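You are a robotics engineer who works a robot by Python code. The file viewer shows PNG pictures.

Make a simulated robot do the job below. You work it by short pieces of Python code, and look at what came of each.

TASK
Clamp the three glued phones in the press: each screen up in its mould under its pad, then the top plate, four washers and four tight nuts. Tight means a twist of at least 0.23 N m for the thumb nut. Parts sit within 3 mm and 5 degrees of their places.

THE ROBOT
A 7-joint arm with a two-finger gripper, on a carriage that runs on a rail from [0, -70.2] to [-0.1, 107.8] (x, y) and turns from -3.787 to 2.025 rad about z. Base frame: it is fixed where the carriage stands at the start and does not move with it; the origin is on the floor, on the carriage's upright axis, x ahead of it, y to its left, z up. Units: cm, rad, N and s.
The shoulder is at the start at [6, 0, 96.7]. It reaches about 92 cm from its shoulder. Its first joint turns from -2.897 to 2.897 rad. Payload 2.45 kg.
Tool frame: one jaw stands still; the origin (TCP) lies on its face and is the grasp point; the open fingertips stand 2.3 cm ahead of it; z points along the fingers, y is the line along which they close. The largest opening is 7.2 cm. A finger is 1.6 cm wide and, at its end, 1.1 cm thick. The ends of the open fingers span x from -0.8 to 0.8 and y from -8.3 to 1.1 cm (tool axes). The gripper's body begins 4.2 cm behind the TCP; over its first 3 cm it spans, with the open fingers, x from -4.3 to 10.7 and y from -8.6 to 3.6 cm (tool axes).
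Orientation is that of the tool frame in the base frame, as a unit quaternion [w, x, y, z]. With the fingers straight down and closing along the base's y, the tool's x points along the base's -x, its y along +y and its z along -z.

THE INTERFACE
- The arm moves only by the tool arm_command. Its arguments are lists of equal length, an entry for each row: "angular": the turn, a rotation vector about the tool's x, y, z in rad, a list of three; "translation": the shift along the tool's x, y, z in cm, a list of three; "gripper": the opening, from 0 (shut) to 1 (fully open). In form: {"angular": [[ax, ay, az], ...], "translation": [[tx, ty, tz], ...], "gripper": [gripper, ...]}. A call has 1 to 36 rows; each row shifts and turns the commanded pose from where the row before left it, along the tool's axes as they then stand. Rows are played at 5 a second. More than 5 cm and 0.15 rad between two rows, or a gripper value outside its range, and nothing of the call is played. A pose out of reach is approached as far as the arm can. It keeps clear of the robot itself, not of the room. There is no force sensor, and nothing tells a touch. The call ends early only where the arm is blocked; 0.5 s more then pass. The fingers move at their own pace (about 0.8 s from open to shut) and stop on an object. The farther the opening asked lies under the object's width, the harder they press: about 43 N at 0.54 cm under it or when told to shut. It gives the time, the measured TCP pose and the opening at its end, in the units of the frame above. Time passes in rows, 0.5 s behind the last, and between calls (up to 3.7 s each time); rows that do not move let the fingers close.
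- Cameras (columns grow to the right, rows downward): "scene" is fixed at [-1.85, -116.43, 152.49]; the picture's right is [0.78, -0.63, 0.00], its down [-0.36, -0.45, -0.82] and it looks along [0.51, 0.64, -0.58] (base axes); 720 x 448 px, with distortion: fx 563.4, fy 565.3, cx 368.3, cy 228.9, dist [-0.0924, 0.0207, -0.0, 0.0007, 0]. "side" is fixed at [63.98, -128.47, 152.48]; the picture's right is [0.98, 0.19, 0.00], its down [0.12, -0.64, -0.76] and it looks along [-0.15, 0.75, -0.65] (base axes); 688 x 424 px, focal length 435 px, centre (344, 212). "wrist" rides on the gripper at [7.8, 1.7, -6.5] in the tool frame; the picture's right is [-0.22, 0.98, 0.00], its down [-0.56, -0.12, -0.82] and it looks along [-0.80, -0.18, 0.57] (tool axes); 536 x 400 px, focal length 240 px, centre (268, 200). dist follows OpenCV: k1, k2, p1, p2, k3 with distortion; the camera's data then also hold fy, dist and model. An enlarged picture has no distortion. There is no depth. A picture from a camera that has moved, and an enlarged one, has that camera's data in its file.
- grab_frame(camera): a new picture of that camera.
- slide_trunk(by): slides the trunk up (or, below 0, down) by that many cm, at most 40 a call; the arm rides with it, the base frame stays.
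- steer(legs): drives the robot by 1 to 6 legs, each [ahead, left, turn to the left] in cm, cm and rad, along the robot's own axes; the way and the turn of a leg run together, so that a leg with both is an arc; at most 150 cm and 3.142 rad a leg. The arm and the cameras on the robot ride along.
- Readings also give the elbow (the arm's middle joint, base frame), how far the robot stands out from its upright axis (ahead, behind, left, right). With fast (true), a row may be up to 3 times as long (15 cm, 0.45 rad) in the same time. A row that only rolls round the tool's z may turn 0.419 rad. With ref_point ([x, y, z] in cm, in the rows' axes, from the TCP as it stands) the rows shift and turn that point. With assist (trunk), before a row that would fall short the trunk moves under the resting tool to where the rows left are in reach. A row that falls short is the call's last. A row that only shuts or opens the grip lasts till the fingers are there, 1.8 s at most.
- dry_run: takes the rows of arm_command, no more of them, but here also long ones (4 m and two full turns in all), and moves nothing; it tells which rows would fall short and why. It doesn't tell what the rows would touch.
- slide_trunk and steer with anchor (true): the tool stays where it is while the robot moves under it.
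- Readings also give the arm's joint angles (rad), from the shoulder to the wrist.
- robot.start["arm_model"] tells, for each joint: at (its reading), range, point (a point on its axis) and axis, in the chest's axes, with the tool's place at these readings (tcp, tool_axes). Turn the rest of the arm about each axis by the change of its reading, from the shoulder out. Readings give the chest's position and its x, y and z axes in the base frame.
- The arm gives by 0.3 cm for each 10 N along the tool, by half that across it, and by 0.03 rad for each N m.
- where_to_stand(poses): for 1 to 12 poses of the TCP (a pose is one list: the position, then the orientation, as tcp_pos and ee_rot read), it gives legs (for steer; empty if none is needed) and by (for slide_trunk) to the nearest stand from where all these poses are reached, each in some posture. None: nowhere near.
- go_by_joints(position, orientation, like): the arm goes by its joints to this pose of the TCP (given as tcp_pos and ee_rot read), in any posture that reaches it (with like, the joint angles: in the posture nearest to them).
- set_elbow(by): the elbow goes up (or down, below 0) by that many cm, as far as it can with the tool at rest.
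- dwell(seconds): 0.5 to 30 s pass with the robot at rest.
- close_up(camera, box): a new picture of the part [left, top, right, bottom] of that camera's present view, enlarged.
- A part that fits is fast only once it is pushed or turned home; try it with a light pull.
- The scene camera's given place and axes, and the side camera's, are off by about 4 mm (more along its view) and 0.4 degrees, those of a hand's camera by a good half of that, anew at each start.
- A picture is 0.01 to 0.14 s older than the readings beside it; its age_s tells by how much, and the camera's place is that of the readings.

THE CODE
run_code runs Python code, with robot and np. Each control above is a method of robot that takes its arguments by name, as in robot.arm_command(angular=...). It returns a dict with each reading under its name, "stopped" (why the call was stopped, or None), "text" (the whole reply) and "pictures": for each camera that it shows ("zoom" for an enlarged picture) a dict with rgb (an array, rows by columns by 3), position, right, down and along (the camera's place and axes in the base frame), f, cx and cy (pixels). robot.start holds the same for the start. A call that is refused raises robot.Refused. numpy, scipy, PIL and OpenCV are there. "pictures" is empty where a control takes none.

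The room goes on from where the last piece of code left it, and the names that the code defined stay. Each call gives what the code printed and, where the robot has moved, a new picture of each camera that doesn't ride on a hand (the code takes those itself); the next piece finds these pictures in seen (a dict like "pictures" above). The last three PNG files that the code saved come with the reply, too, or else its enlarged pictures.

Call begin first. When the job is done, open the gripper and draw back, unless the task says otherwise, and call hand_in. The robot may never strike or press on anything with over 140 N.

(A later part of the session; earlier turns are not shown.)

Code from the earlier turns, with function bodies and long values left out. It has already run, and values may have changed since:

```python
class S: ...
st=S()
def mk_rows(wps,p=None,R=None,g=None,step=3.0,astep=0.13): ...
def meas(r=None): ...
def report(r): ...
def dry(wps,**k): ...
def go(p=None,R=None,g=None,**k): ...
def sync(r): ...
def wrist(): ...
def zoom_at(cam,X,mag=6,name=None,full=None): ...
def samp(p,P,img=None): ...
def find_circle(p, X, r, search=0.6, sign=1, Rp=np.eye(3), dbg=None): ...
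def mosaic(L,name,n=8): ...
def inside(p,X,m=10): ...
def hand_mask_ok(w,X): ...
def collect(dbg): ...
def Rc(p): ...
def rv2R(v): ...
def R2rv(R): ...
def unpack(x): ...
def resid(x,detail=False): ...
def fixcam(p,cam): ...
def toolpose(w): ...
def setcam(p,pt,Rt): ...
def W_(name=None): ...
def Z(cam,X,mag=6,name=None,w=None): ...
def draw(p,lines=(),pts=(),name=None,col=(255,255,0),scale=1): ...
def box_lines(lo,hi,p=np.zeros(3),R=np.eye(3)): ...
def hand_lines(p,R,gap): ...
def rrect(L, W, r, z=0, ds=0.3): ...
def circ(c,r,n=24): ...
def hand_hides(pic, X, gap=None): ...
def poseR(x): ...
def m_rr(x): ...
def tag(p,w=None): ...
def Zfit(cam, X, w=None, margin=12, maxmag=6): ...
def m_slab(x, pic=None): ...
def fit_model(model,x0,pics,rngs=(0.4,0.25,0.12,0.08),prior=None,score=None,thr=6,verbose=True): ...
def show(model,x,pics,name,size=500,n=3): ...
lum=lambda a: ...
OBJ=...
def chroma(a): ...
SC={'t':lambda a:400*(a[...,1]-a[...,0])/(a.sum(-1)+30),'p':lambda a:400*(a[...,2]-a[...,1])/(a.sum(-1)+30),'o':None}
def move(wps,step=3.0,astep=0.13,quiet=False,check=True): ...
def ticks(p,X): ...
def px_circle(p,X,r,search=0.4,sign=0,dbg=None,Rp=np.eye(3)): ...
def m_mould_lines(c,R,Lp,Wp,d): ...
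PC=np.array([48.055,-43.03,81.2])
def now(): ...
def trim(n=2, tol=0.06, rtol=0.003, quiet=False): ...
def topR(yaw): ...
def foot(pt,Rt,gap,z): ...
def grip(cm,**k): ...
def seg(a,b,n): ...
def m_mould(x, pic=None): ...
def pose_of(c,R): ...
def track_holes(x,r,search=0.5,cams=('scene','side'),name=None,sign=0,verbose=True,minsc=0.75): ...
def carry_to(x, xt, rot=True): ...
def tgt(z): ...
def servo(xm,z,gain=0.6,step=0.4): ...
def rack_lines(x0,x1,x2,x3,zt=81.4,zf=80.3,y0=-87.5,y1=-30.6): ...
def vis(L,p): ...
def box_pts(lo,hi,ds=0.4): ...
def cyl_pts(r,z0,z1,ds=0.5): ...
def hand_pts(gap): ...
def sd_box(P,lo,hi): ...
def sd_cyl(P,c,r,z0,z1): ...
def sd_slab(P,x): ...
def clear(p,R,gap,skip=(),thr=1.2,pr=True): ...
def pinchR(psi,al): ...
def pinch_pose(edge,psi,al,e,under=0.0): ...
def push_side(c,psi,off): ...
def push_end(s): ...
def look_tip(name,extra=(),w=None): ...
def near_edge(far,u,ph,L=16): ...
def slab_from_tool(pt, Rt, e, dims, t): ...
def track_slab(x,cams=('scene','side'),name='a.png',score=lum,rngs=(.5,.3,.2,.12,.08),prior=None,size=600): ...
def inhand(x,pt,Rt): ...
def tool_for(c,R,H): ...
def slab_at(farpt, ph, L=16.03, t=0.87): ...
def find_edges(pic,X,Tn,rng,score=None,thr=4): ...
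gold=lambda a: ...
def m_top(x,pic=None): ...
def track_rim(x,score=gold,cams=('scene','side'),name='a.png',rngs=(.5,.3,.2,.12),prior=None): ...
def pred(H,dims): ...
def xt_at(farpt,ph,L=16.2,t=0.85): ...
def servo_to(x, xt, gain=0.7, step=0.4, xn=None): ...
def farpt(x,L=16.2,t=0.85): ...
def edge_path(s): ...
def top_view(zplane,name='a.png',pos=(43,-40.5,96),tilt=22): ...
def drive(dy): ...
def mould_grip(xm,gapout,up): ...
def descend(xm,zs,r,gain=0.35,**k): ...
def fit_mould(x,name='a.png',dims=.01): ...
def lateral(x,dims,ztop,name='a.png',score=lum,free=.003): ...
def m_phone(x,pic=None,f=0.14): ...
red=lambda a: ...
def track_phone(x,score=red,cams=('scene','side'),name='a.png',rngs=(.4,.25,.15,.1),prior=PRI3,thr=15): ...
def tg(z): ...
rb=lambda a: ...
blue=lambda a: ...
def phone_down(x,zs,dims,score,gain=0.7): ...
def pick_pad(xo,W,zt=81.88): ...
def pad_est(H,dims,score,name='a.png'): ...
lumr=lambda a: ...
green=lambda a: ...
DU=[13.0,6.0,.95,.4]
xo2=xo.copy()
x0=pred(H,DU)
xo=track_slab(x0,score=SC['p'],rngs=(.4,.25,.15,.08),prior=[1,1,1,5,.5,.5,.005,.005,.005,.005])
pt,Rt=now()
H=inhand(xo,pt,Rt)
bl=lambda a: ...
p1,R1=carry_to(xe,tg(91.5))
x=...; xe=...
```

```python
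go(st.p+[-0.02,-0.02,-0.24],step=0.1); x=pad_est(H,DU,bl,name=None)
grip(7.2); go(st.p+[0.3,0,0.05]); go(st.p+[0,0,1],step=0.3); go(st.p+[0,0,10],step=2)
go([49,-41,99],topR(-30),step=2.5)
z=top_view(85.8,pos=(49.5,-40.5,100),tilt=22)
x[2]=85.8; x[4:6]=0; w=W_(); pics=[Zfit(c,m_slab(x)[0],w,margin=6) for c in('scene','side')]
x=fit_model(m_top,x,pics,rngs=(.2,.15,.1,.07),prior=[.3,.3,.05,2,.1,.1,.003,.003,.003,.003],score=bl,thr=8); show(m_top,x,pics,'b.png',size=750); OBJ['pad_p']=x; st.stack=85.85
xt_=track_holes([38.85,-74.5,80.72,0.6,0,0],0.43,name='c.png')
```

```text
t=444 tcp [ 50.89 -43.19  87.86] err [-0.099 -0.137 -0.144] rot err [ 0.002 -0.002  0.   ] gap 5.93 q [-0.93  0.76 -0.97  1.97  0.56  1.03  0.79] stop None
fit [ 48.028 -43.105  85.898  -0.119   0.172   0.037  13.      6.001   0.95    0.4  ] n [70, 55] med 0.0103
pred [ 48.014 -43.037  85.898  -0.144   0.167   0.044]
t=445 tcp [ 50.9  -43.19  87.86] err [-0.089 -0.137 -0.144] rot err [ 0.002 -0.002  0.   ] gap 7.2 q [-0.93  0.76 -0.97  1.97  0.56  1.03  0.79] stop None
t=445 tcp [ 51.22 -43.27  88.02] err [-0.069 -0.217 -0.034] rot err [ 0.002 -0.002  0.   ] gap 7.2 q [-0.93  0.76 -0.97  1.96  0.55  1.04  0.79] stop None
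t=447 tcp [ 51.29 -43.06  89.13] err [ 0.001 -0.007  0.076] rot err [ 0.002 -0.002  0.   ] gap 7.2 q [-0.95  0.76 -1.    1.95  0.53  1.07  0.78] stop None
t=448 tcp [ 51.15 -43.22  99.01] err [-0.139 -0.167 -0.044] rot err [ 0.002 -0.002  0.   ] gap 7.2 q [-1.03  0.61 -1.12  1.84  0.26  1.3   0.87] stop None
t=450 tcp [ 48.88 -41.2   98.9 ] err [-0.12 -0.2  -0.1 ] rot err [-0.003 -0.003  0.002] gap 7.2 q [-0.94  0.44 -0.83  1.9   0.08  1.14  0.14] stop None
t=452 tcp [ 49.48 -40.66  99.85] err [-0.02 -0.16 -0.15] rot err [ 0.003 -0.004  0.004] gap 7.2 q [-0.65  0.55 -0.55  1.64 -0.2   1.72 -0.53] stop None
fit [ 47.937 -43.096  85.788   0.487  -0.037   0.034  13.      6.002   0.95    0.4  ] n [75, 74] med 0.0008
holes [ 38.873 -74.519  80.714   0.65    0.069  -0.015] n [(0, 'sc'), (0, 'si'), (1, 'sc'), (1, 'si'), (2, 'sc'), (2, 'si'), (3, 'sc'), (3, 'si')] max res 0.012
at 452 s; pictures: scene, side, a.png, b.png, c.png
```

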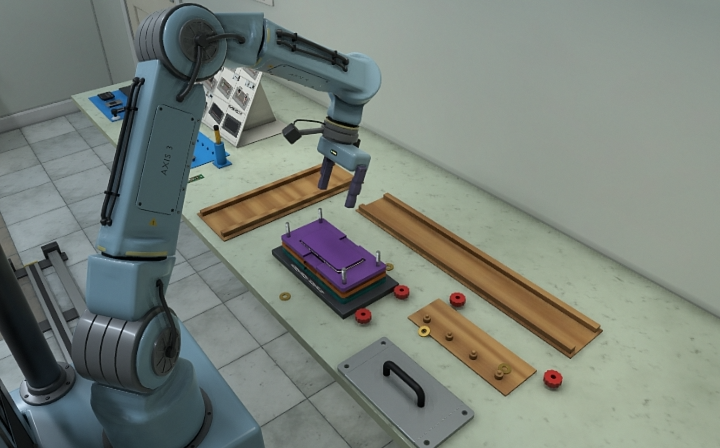

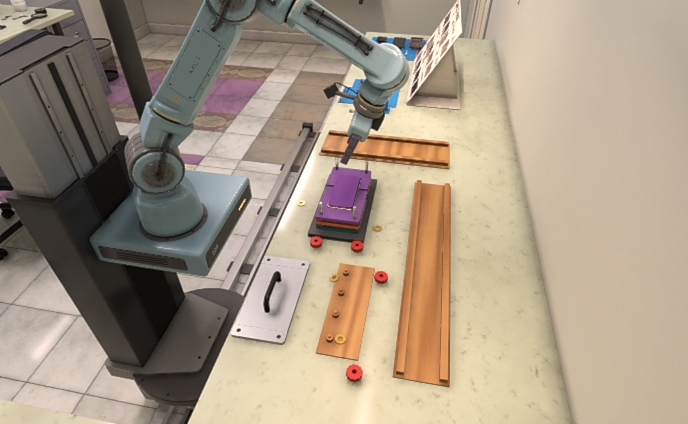

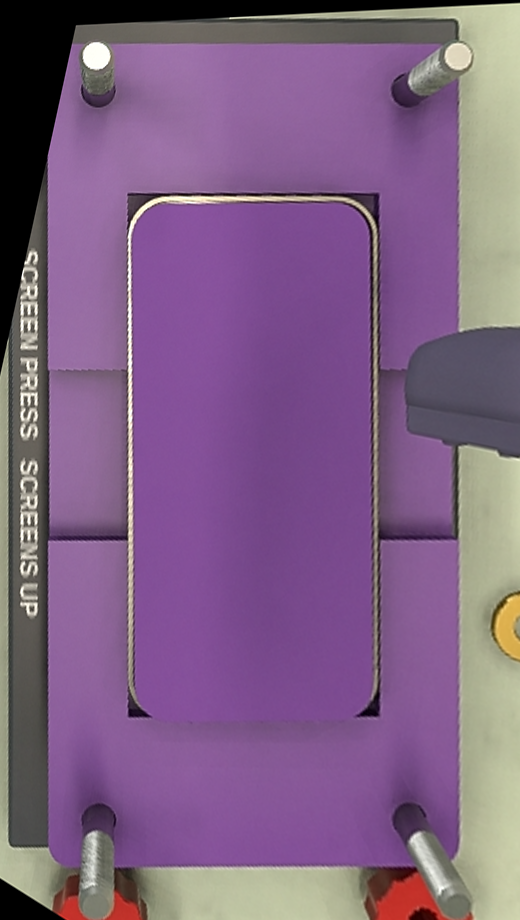

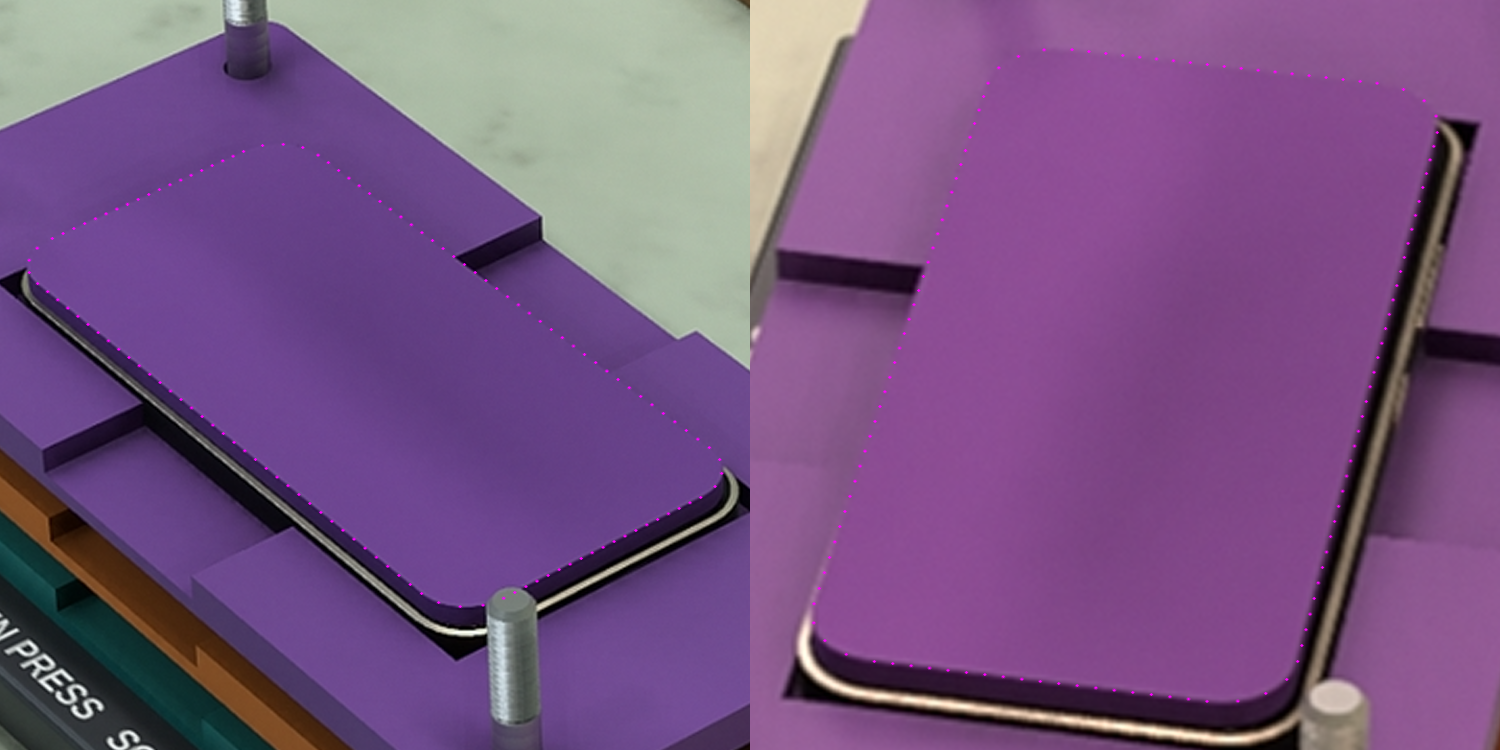

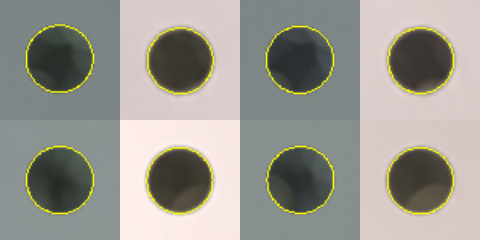

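```python
xpl=xt_.copy(); xpl[4:6]=0; Rg=topR(-90+xpl[3]); pg=xpl[:3]+Rg[:,1]*1.1; pg[2]=84.55
move([([45,-58,99],topR(-45),2.6/7.2),(pg+[0,0,9],Rg),(pg+[0,0,3.2],Rg)],step=2.5); trim()
w=W_(); bar=[np.array([xpl[:3]+poseR(xpl)@[dx,a,3.03] for a in(-3,3)]) for dx in(-.6,.6)]
z=Zfit('wrist',np.array([w['pt']+w['Rt']@[0,2,4],w['pt']+w['Rt']@[0,-5,4],w['pt']+w['Rt']@[3,-2,4]]),w); draw(z,bar,name='a.png',scale=1.5)
z=Z('scene',pg,5); draw(z,bar,name='b.png',scale=1.3)
```

```text
t=456 tcp [ 39.99 -74.47  87.62] err [ 0.017  0.036 -0.13 ] rot err [ 0.001 -0.007  0.006] gap 2.57 q [-0.2   0.61 -0.94  2.21  0.58  0.82  0.03] stop None
trim 1 err [-0.106 -0.009 -0.04 ] rot [-0.001  0.006 -0.   ]
at 457 s; pictures: scene, side, a.png, b.png
```

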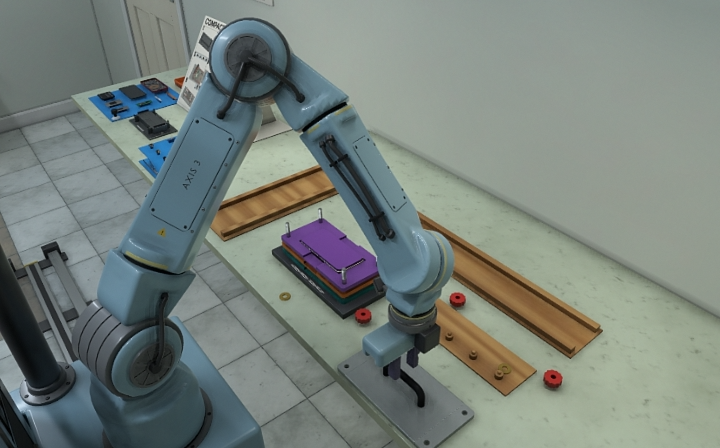

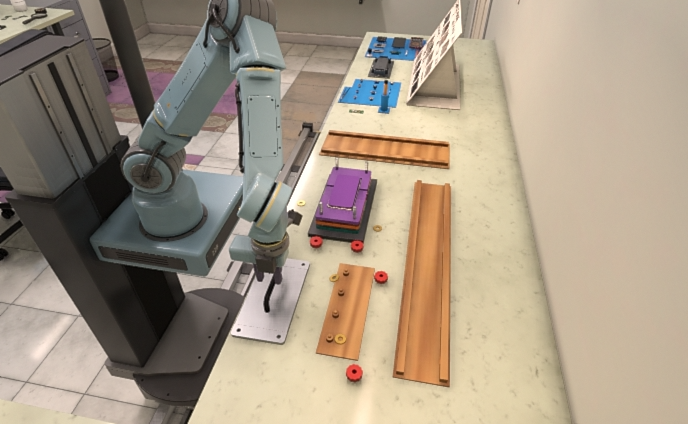

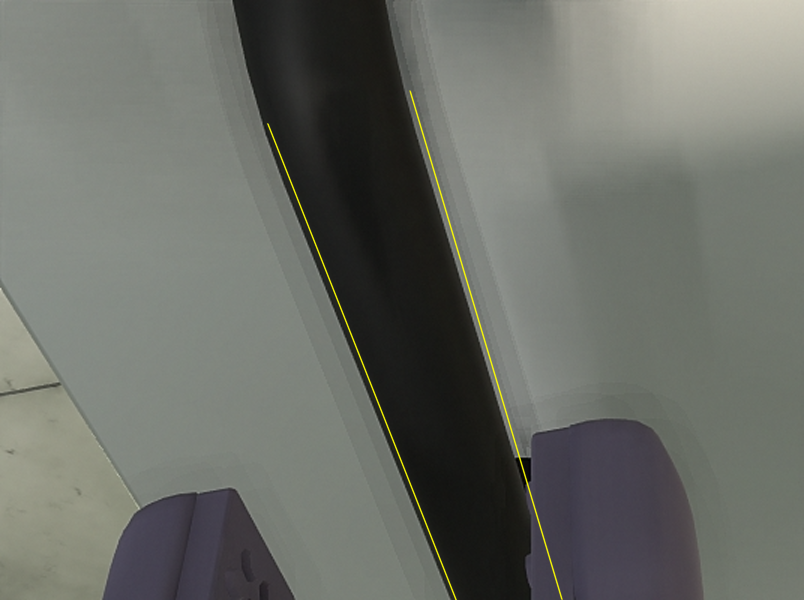

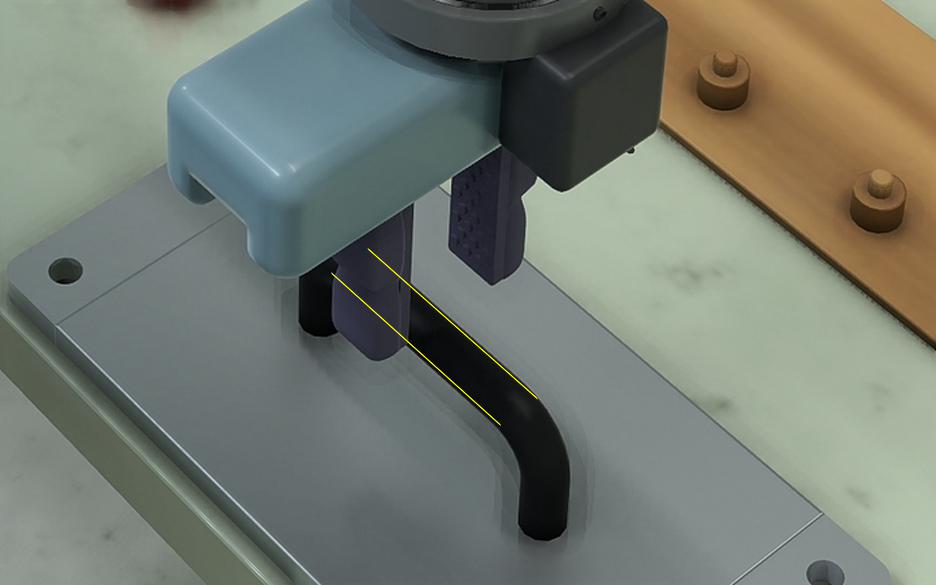

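```python
import inspect
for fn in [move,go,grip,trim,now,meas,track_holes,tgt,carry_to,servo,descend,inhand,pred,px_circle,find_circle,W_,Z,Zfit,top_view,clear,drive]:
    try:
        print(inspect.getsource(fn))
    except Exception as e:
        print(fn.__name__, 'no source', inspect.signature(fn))
print(st.p,st.g,xpl,pg)
p=W_('w0')
```

```text
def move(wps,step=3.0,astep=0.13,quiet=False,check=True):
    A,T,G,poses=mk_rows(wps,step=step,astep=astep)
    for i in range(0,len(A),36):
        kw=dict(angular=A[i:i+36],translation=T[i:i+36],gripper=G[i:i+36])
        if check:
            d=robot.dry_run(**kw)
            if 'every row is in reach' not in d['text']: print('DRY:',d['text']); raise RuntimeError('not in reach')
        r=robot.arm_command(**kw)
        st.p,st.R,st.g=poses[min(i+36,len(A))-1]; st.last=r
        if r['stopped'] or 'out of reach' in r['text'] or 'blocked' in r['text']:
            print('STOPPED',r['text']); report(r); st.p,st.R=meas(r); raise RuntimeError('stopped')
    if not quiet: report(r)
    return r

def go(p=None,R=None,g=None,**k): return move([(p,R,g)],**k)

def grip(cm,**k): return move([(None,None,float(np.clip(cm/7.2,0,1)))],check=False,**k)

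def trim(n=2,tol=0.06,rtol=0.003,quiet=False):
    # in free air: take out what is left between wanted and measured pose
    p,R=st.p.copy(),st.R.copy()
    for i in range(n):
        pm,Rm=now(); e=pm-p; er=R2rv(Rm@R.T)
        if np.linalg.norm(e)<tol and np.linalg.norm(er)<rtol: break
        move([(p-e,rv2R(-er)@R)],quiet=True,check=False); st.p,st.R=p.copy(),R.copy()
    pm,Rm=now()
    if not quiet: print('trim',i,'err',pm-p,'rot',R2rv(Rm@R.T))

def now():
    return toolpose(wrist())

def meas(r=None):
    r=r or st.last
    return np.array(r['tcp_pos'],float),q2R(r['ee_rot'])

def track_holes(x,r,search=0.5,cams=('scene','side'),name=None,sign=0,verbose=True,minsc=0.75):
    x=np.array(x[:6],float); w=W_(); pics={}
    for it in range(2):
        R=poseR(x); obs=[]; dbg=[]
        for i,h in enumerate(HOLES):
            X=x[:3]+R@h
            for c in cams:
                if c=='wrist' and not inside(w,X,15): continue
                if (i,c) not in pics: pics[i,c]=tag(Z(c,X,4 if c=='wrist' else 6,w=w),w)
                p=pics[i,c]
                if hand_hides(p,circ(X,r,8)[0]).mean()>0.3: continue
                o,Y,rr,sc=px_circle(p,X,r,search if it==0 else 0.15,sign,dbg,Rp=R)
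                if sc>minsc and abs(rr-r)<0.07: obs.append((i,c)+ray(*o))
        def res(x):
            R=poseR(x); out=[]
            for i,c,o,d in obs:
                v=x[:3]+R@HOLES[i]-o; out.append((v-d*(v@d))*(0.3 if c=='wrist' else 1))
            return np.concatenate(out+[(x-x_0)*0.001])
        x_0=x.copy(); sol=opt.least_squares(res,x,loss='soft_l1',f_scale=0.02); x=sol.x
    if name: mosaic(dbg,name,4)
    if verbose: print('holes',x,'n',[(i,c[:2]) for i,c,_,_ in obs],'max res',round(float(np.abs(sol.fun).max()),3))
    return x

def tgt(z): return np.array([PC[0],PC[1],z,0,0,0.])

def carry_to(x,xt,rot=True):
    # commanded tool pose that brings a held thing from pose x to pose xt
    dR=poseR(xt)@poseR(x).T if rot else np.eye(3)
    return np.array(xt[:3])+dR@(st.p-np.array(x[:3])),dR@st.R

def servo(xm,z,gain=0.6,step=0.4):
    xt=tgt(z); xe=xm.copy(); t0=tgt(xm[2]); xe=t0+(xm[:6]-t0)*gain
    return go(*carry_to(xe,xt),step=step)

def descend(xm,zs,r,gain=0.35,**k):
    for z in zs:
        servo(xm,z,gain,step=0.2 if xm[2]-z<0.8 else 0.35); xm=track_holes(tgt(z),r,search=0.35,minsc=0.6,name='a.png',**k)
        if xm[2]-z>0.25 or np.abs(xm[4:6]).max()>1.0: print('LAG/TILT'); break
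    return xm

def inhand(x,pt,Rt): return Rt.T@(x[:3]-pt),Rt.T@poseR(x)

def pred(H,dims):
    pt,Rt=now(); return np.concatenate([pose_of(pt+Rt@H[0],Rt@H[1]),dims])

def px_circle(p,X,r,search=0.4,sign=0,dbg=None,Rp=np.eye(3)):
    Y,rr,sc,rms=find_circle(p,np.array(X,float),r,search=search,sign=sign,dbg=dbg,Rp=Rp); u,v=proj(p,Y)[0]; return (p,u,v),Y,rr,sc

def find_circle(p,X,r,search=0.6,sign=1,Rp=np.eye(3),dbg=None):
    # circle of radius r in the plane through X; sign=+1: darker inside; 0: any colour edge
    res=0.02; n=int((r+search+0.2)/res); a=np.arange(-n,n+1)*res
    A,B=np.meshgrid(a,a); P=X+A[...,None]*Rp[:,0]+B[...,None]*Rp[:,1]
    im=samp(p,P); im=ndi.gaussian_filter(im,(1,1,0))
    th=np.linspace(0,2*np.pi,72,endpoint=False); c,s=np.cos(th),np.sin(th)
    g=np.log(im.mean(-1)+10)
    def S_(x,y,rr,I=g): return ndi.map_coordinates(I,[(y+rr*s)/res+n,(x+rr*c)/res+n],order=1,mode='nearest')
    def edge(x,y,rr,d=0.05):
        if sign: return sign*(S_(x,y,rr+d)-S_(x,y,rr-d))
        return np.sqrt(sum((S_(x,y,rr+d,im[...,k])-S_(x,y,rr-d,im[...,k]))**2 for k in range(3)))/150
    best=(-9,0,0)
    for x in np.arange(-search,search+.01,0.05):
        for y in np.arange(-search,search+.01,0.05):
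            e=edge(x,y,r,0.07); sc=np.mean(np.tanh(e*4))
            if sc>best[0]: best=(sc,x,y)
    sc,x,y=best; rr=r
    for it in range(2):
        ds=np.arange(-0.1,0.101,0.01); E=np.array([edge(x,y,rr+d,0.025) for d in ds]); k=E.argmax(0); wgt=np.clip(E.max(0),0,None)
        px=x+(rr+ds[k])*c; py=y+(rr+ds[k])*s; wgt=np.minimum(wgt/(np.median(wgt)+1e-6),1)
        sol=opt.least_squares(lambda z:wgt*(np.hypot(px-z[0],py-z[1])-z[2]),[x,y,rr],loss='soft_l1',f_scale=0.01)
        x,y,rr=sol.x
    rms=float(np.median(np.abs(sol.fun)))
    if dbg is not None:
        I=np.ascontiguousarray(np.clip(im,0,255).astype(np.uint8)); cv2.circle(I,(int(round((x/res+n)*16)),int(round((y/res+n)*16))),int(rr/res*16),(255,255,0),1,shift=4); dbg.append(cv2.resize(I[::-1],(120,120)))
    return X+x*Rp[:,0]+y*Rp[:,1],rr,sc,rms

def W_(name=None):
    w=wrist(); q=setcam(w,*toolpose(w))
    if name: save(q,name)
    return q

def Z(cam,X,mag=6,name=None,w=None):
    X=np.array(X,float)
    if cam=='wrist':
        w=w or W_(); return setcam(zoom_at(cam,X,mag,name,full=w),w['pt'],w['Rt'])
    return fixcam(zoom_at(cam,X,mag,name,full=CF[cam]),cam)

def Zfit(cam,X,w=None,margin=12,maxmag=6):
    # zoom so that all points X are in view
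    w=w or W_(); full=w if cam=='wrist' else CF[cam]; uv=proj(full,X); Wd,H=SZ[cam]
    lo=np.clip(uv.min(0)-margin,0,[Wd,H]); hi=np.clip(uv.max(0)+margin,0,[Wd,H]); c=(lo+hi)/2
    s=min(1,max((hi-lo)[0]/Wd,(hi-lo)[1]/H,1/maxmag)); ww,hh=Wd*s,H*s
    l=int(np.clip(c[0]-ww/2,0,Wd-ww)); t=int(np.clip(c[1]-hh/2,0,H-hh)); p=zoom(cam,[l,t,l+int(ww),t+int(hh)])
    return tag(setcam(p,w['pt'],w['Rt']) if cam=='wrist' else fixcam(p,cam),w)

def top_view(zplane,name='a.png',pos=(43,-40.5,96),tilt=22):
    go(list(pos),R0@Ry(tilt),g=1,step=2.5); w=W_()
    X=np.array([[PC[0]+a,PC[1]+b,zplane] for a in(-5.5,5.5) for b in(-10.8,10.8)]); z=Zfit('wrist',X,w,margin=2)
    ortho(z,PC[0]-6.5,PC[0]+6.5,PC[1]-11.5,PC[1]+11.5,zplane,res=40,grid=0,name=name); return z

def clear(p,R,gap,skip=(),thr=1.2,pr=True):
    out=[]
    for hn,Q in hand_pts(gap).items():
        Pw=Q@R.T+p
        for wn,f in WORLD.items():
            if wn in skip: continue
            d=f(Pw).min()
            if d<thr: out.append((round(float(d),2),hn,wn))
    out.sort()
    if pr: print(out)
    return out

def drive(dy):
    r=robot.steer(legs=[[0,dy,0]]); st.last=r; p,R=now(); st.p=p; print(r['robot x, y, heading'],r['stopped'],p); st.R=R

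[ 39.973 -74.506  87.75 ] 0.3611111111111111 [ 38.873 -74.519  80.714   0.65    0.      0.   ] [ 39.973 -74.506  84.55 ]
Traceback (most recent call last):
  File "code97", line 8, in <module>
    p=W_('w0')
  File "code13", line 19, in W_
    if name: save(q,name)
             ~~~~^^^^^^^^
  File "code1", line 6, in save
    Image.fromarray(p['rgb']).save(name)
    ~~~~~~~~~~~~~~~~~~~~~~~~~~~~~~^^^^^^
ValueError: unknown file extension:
at 457 s; pictures: none, as the robot has not moved
```

```python
p=W_('w0.png')
x=track_holes(xpl,0.43,name='a.png')
print(x-xpl)
Z('side',[44,-66,82],2,'b.png')
```

```text
holes [ 38.874 -74.519  80.715   0.647   0.073   0.009] n [(0, 'sc'), (1, 'si'), (2, 'sc'), (2, 'si'), (3, 'sc'), (3, 'si')] max res 0.011
[ 0.    -0.001  0.001 -0.003  0.073  0.009]
at 457 s; pictures: w0.png, a.png, b.png
```

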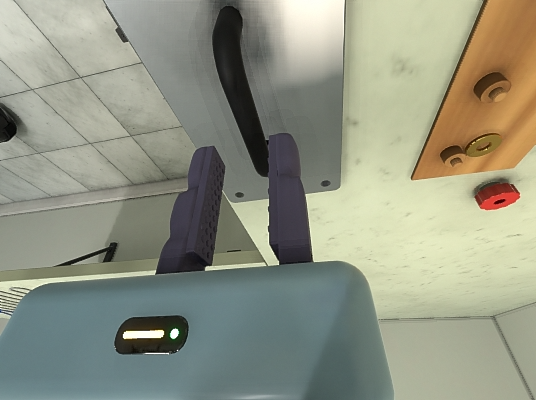

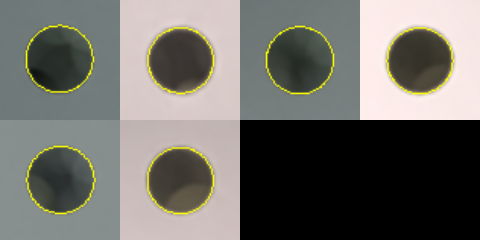

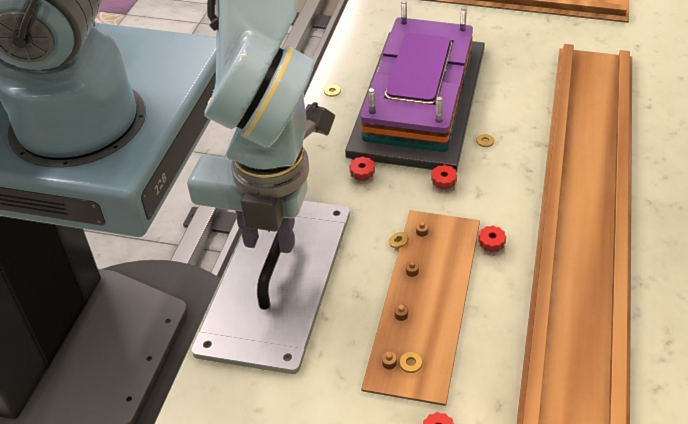

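```python
go(pg,step=0.8); trim()
go(pg+st.R@np.array([0,-0.48,0]),step=0.3)
p=W_('w0.png')
grip(0)
x=track_holes(xpl,0.43,name='a.png'); print(x-xpl)
p=W_('w1.png')
```

```text
t=458 tcp [ 40.04 -74.65  84.48] err [ 0.067 -0.144 -0.07 ] rot err [ 0.001  0.007 -0.001] gap 2.57 q [-0.14  0.67 -0.86  2.22  0.68  0.75 -0.01] stop None
trim 1 err [-0.005  0.08   0.081] rot [-0.001  0.007 -0.002]
t=460 tcp [ 39.56 -74.4   84.58] err [0.067 0.112 0.03 ] rot err [-0.001  0.004 -0.   ] gap 2.57 q [-0.14  0.66 -0.86  2.24  0.69  0.74 -0.01] stop None
t=460 tcp [ 39.53 -74.41  84.59] err [0.037 0.102 0.04 ] rot err [ 0.001  0.004 -0.   ] gap 1.12 q [-0.14  0.65 -0.86  2.24  0.69  0.74 -0.02] stop None
holes [ 38.903 -74.521  80.716   0.641   0.072   0.003] n [(0, 'sc'), (1, 'si'), (2, 'sc'), (2, 'si'), (3, 'sc'), (3, 'si')] max res 0.011
[ 0.03  -0.002  0.002 -0.009  0.072  0.003]
at 460 s; pictures: scene, side, w0.png, a.png, w1.png
```

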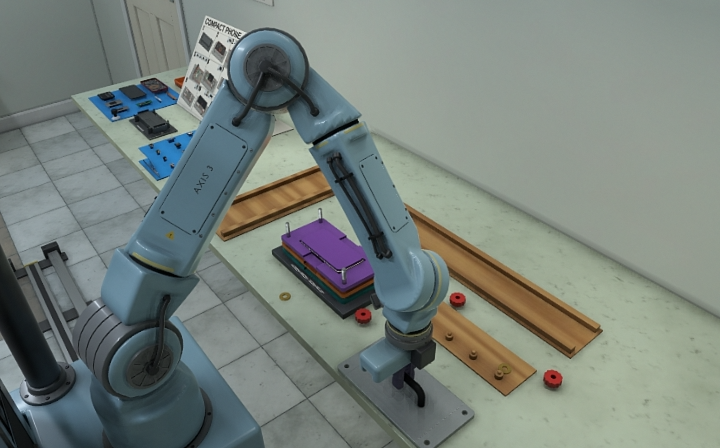

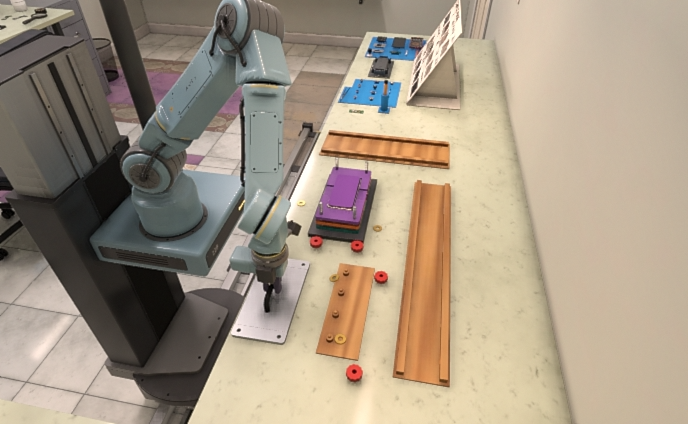

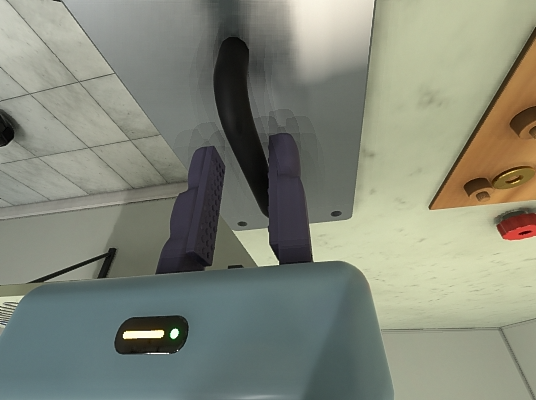

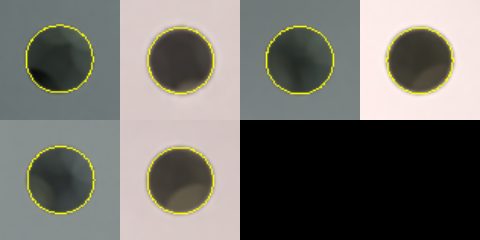

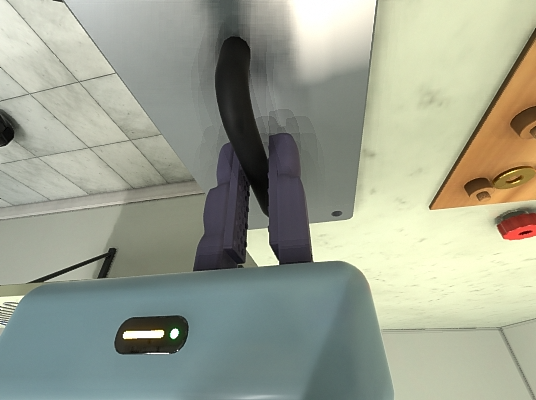

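```python
xpl=x.copy(); H=inhand(xpl,*now())
go(st.p+[0,0,2.0],step=0.5)
xp=pred(H,[]); x=track_holes(xp,0.43,name='a.png'); print('pred',xp,'diff',x-xp)
Z('side',[40,-74,83],3,'b.png');
```

```text
t=462 tcp [ 39.52 -74.44  86.62] err [0.027 0.072 0.07 ] rot err [ 0.001  0.004 -0.003] gap 1.12 q [-0.18  0.62 -0.91  2.23  0.61  0.79  0.03] stop None
holes [ 38.946 -74.494  82.751   0.617   0.087  -0.055] n [(0, 'sc'), (1, 'si'), (2, 'sc'), (2, 'si'), (3, 'sc'), (3, 'si')] max res 0.011
pred [ 38.843 -74.559  82.774   0.543   0.088   0.042] diff [ 0.103  0.065 -0.023  0.074 -0.001 -0.097]
at 462 s; pictures: scene, side, a.png, b.png
```

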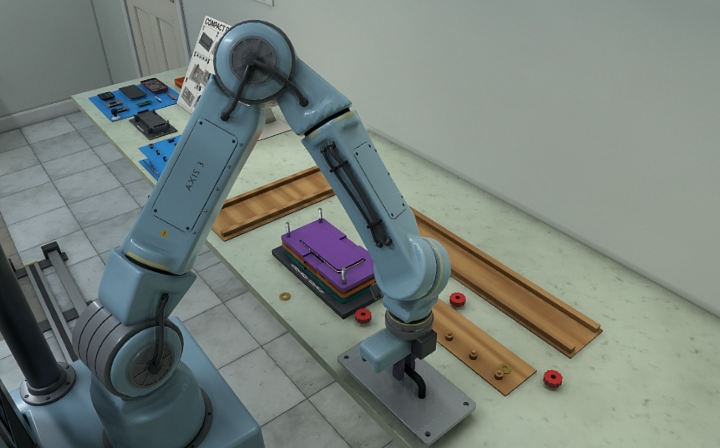

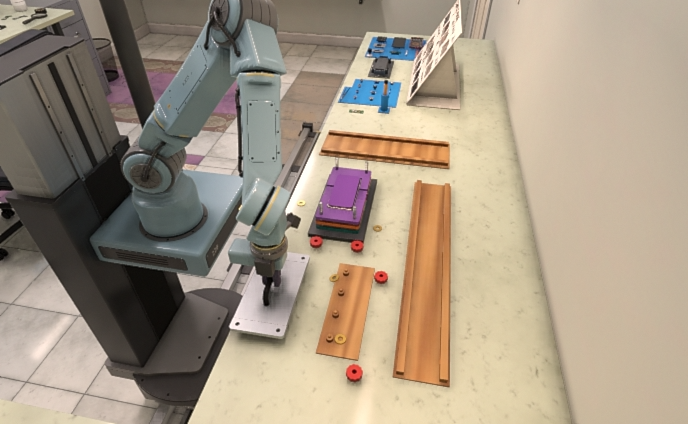

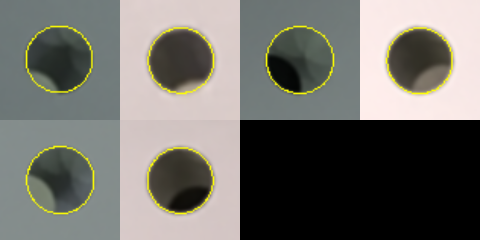

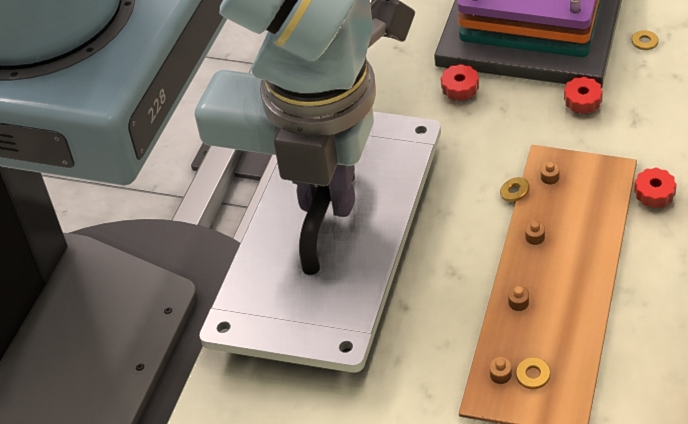

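```python
go(st.p+[0,0,9.0],step=1.5)
xc=x.copy(); xc[2]+=9.0
pT,RT=carry_to(xc,tgt(91.75))
print(pT)
go(pT,RT,step=2.0)
x=track_holes(tgt(91.75),0.43,name='a.png')
go(*carry_to(x,tgt(90.0)),step=0.5)
x=track_holes(tgt(90.0),0.43,name='a.png')
Z('side',[48,-43,88],3.5,'b.png');Z('scene',[48,-43,88],3.5,'c.png');
```

```text
t=463 tcp [ 39.41 -74.31  95.64] err [-0.083  0.202  0.09 ] rot err [-0.001  0.004 -0.   ] gap 1.12 q [-0.35  0.47 -1.13  2.14  0.28  1.02  0.18] stop None
[ 48.606 -43.048  95.548]
t=467 tcp [ 48.57 -42.99  95.65] err [-0.036  0.058  0.102] rot err [ 0.     0.006 -0.001] gap 1.12 q [-1.09  0.64 -1.15  1.96  0.36  1.19  0.85] stop None
holes [ 47.987 -42.982  91.703   0.024  -0.038   0.053] n [(0, 'sc'), (1, 'si'), (2, 'sc'), (2, 'si'), (3, 'sc'), (3, 'si')] max res 0.006
t=468 tcp [ 48.78 -43.2   93.75] err [ 0.109 -0.101 -0.096] rot err [-0.001  0.007 -0.   ] gap 1.12 q [-1.06  0.66 -1.12  1.98  0.41  1.15  0.83] stop None
holes [ 48.117 -43.114  89.902   0.045  -0.02    0.046] n [(0, 'sc'), (1, 'si'), (2, 'sc'), (2, 'si'), (3, 'sc'), (3, 'si')] max res 0.005
at 468 s; pictures: scene, side, a.png, b.png, c.png
```

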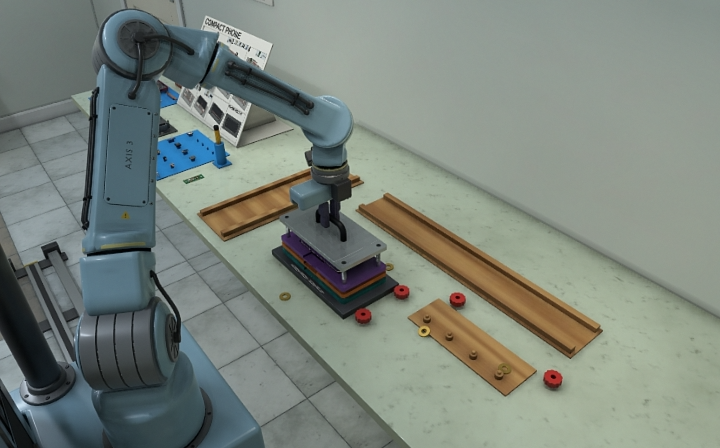

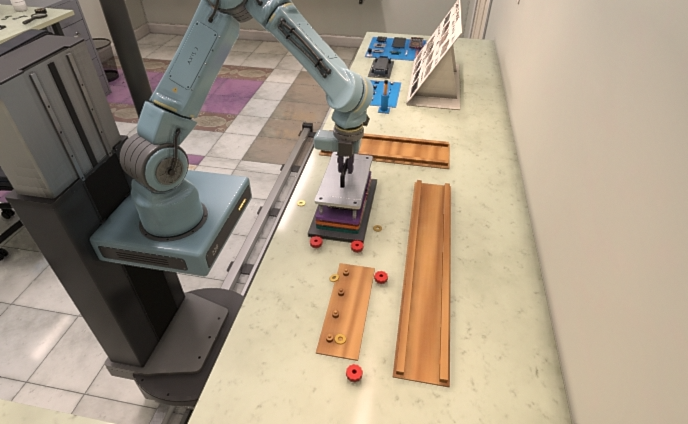

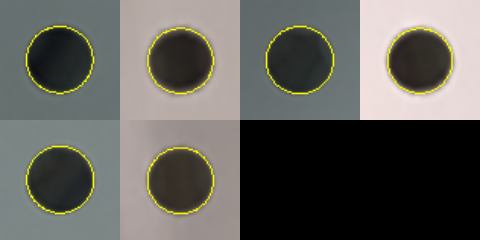

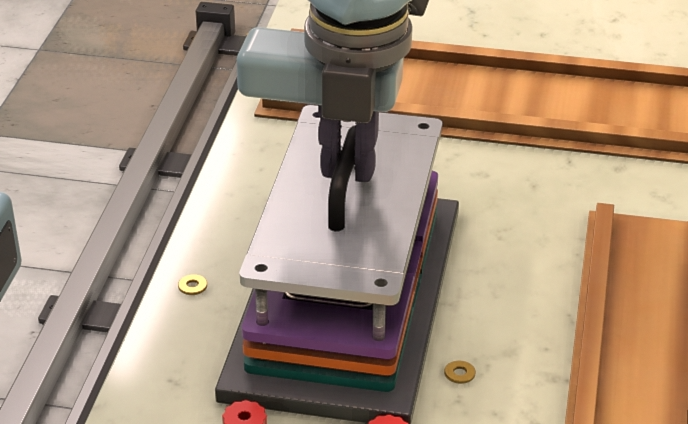

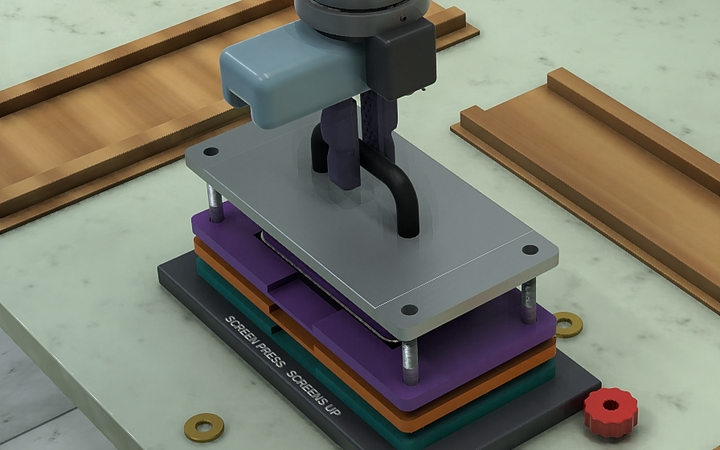

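```python
for i in range(5):
    servo(x,89.45,gain=0.6 if i else 0.5,step=0.2); x=track_holes(tgt(89.45),0.43,search=0.35)
    if np.hypot(*(x[:2]-PC[:2]))<0.04 and abs(x[3])<0.12: break
Z('side',[48,-43,88],3.5,'b.png');
```

```text
t=469 tcp [ 48.59 -42.8   93.42] err [-0.048  0.258  0.026] rot err [-0.001  0.007  0.   ] gap 1.12 q [-1.06  0.66 -1.12  1.99  0.43  1.14  0.83] stop None
holes [ 48.05  -42.962  89.503   0.043   0.032   0.06 ] n [(0, 'sc'), (1, 'si'), (2, 'sc'), (2, 'si'), (3, 'sc'), (3, 'si')] max res 0.006
t=470 tcp [ 48.59 -42.99  93.29] err [-0.049  0.108 -0.051] rot err [-0.     0.008  0.001] gap 1.12 q [-1.06  0.67 -1.11  1.99  0.43  1.14  0.83] stop None
holes [ 48.065 -42.943  89.451   0.073   0.009   0.045] n [(0, 'sc'), (1, 'si'), (2, 'sc'), (2, 'si'), (3, 'sc'), (3, 'si')] max res 0.005
t=470 tcp [ 48.58 -42.85  93.37] err [-0.051  0.3    0.03 ] rot err [-0.     0.009  0.001] gap 1.12 q [-1.06  0.66 -1.12  1.99  0.43  1.14  0.83] stop None
holes [ 48.018 -43.022  89.477   0.046  -0.001   0.066] n [(0, 'sc'), (1, 'si'), (2, 'sc'), (2, 'si'), (3, 'sc'), (3, 'si')] max res 0.005
at 470 s; pictures: scene, side, b.png
```

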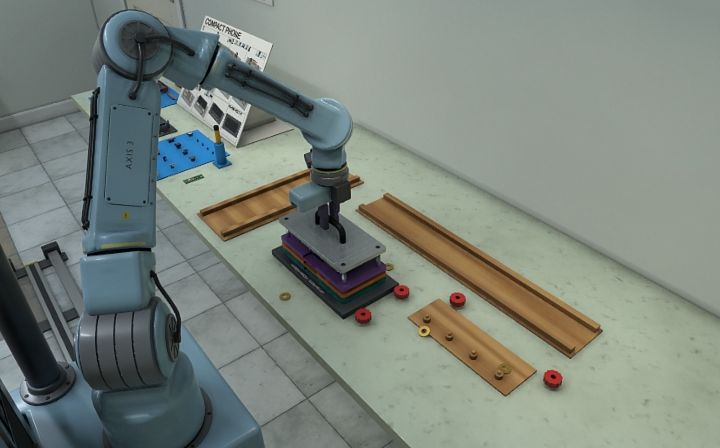

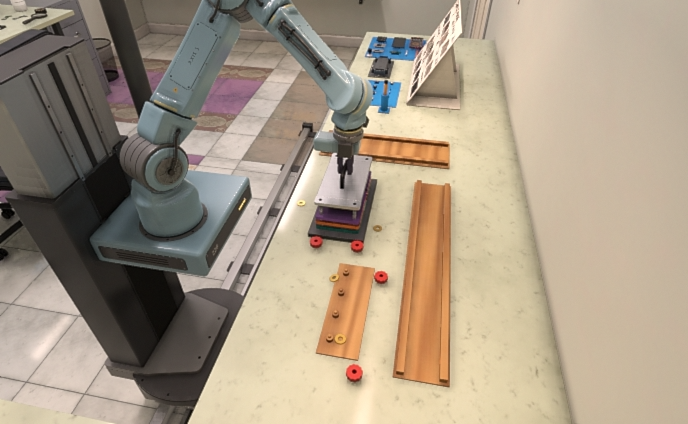

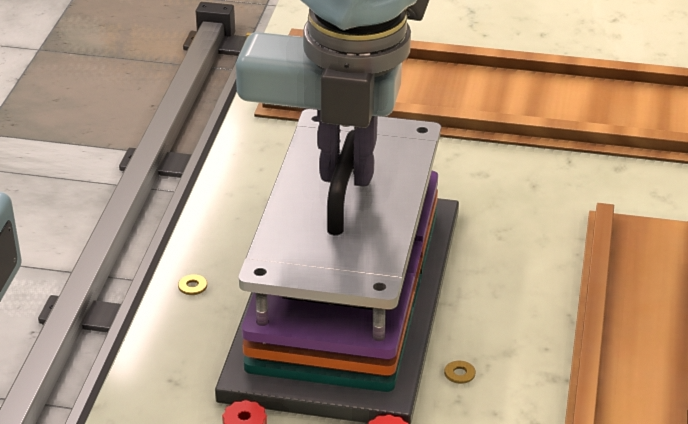

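```python
x=descend(x,[89.15,88.85,88.55],0.43)
Z('side',[48,-43,88],3.5,'b.png');
```

```text
t=470 tcp [ 48.68 -42.98  93.03] err [0.038 0.173 0.016] rot err [-0.     0.009  0.002] gap 1.12 q [-1.06  0.67 -1.11  1.99  0.43  1.13  0.83] stop None
holes [ 48.123 -43.075  89.187   0.06   -0.045   0.054] n [(0, 'sc'), (1, 'si'), (2, 'sc'), (2, 'si'), (3, 'sc'), (3, 'si')] max res 0.004
t=471 tcp [ 48.68 -42.91  92.7 ] err [0.063 0.228 0.024] rot err [-0.001  0.009  0.002] gap 1.12 q [-1.05  0.68 -1.1   2.    0.44  1.13  0.82] stop None
holes [ 48.099 -43.032  88.8     0.055  -0.046   0.069] n [(0, 'sc'), (1, 'si'), (2, 'sc'), (2, 'si'), (3, 'sc'), (3, 'si')] max res 0.01
t=472 tcp [ 48.59 -43.    92.54] err [-0.01   0.139  0.113] rot err [-0.001  0.01   0.002] gap 1.12 q [-1.05  0.68 -1.1   2.    0.45  1.12  0.82] stop None
holes [ 48.075 -43.078  88.568  -0.03    0.037  -0.111] n [(0, 'sc'), (1, 'si'), (2, 'sc'), (3, 'sc'), (3, 'si')] max res 0.027
at 472 s; pictures: scene, side, a.png, b.png
```

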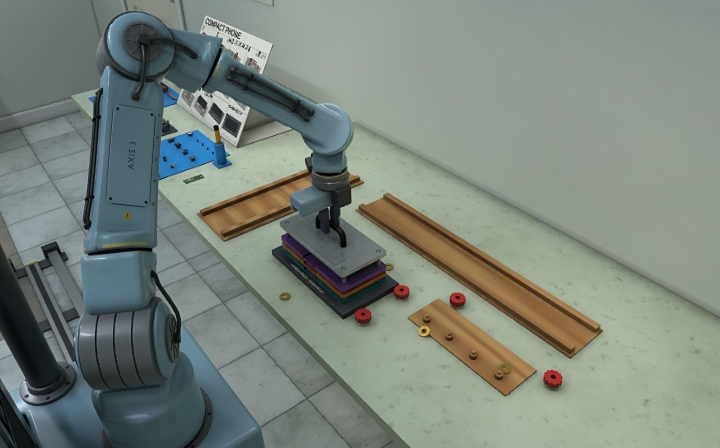

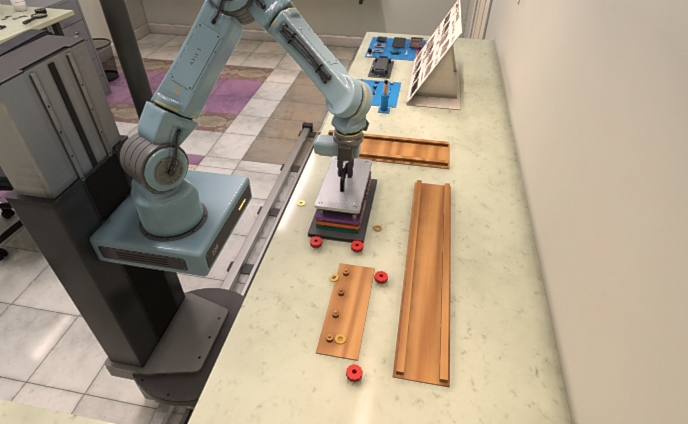

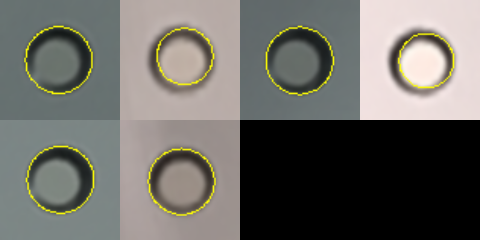

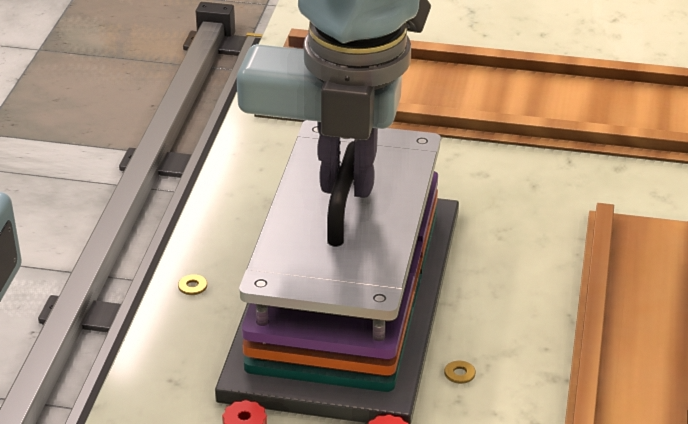

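```python
H=inhand(x,*now()); z0=st.p[2]; ztop0=x[2]
for dz in [0.5,1.0,1.5,1.85]:
    r=go([st.p[0],st.p[1],z0-dz],step=0.25)
    e=r['tcp_pos'][2]-st.p[2]
    print('top~',round(ztop0-dz,2),'lag',round(e,2))
    if e>0.3: break
Z('side',[48,-43,87],3.5,'b.png');Z('scene',[46,-48,86],6,'c.png');
```

```text
t=473 tcp [ 48.58 -42.94  91.96] err [-0.02   0.199  0.033] rot err [-0.001  0.01   0.002] gap 1.12 q [-1.04  0.69 -1.09  2.    0.47  1.11  0.82] stop None
top~ 88.07 lag 0.03
t=473 tcp [ 48.71 -43.03  91.33] err [ 0.11   0.109 -0.097] rot err [-0.001  0.01   0.002] gap 1.12 q [-1.04  0.69 -1.08  2.01  0.48  1.1   0.81] stop None
top~ 87.57 lag -0.1
t=474 tcp [ 48.57 -42.99  90.91] err [-0.03   0.149 -0.017] rot err [-0.001  0.01   0.002] gap 1.12 q [-1.03  0.7  -1.08  2.02  0.5   1.08  0.81] stop None
top~ 87.07 lag -0.02
t=475 tcp [ 48.62 -42.92  90.71] err [0.02  0.219 0.133] rot err [-0.001  0.01   0.002] gap 1.12 q [-1.03  0.7  -1.07  2.02  0.5   1.08  0.8 ] stop None
top~ 86.72 lag 0.13
at 475 s; pictures: scene, side, b.png, c.png
```

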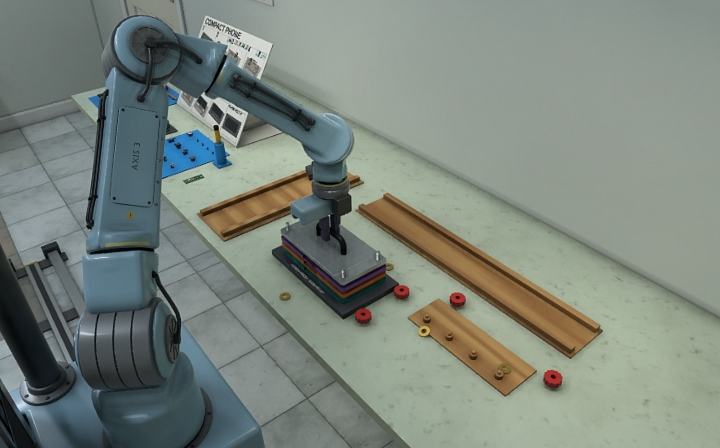

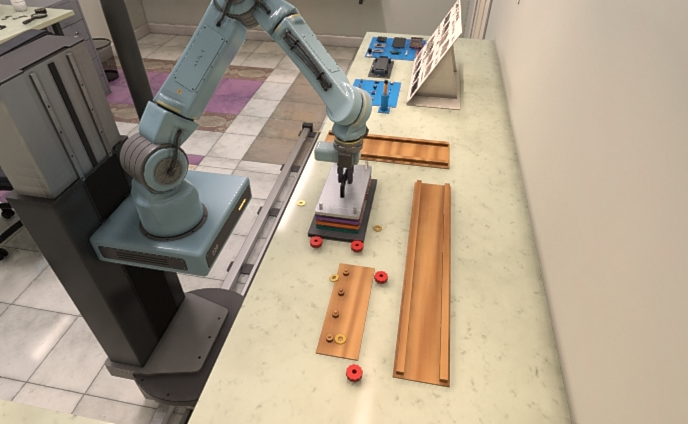

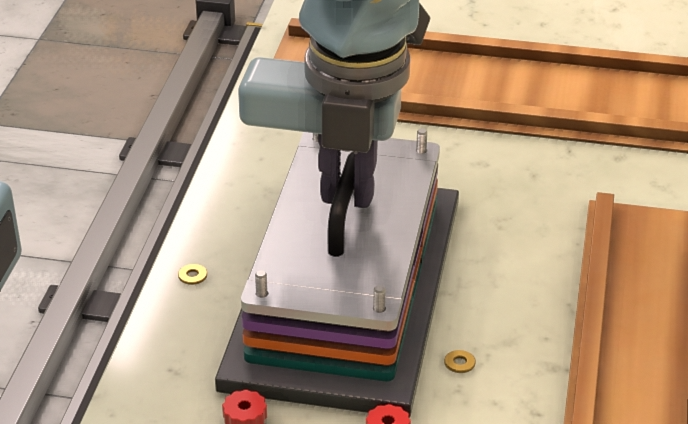

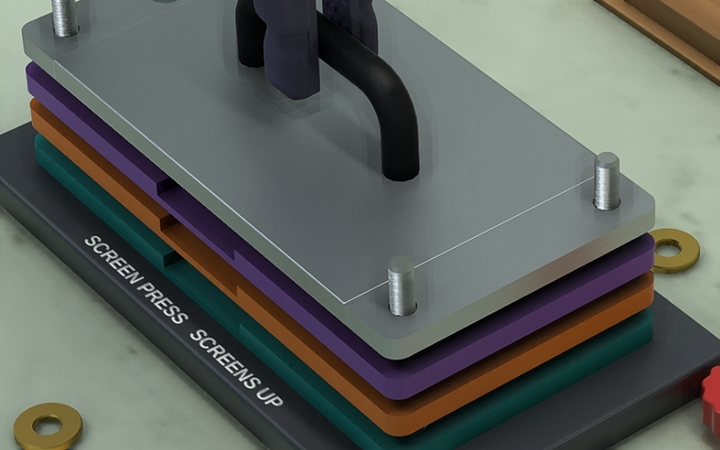

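```python
r=go(st.p+[0,0,-0.25],step=0.1)
grip(2.8)
go(st.p+st.R@np.array([0,0.45,0]),step=0.3)
go(st.p+[0,0,6],step=1.5)
Z('side',[48,-50,86],6,'b.png');Z('scene',[46,-48,86],6,'c.png');
```

```text
t=476 tcp [ 48.63 -42.95  90.47] err [0.03  0.189 0.143] rot err [-0.001  0.01   0.002] gap 1.12 q [-1.03  0.71 -1.06  2.02  0.51  1.08  0.8 ] stop None
t=476 tcp [ 48.71 -43.    90.35] err [0.11  0.139 0.023] rot err [-0.001  0.001  0.002] gap 2.86 q [-1.03  0.7  -1.07  2.02  0.52  1.06  0.8 ] stop None
t=477 tcp [ 48.99 -42.93  90.42] err [-0.06   0.21   0.092] rot err [-0.001  0.001  0.002] gap 2.86 q [-1.02  0.71 -1.06  2.01  0.52  1.07  0.8 ] stop None
t=478 tcp [ 48.98 -42.92  96.54] err [-0.07   0.22   0.212] rot err [-0.001  0.001  0.002] gap 2.86 q [-1.09  0.63 -1.16  1.94  0.35  1.21  0.85] stop None
at 478 s; pictures: scene, side, b.png, c.png
```

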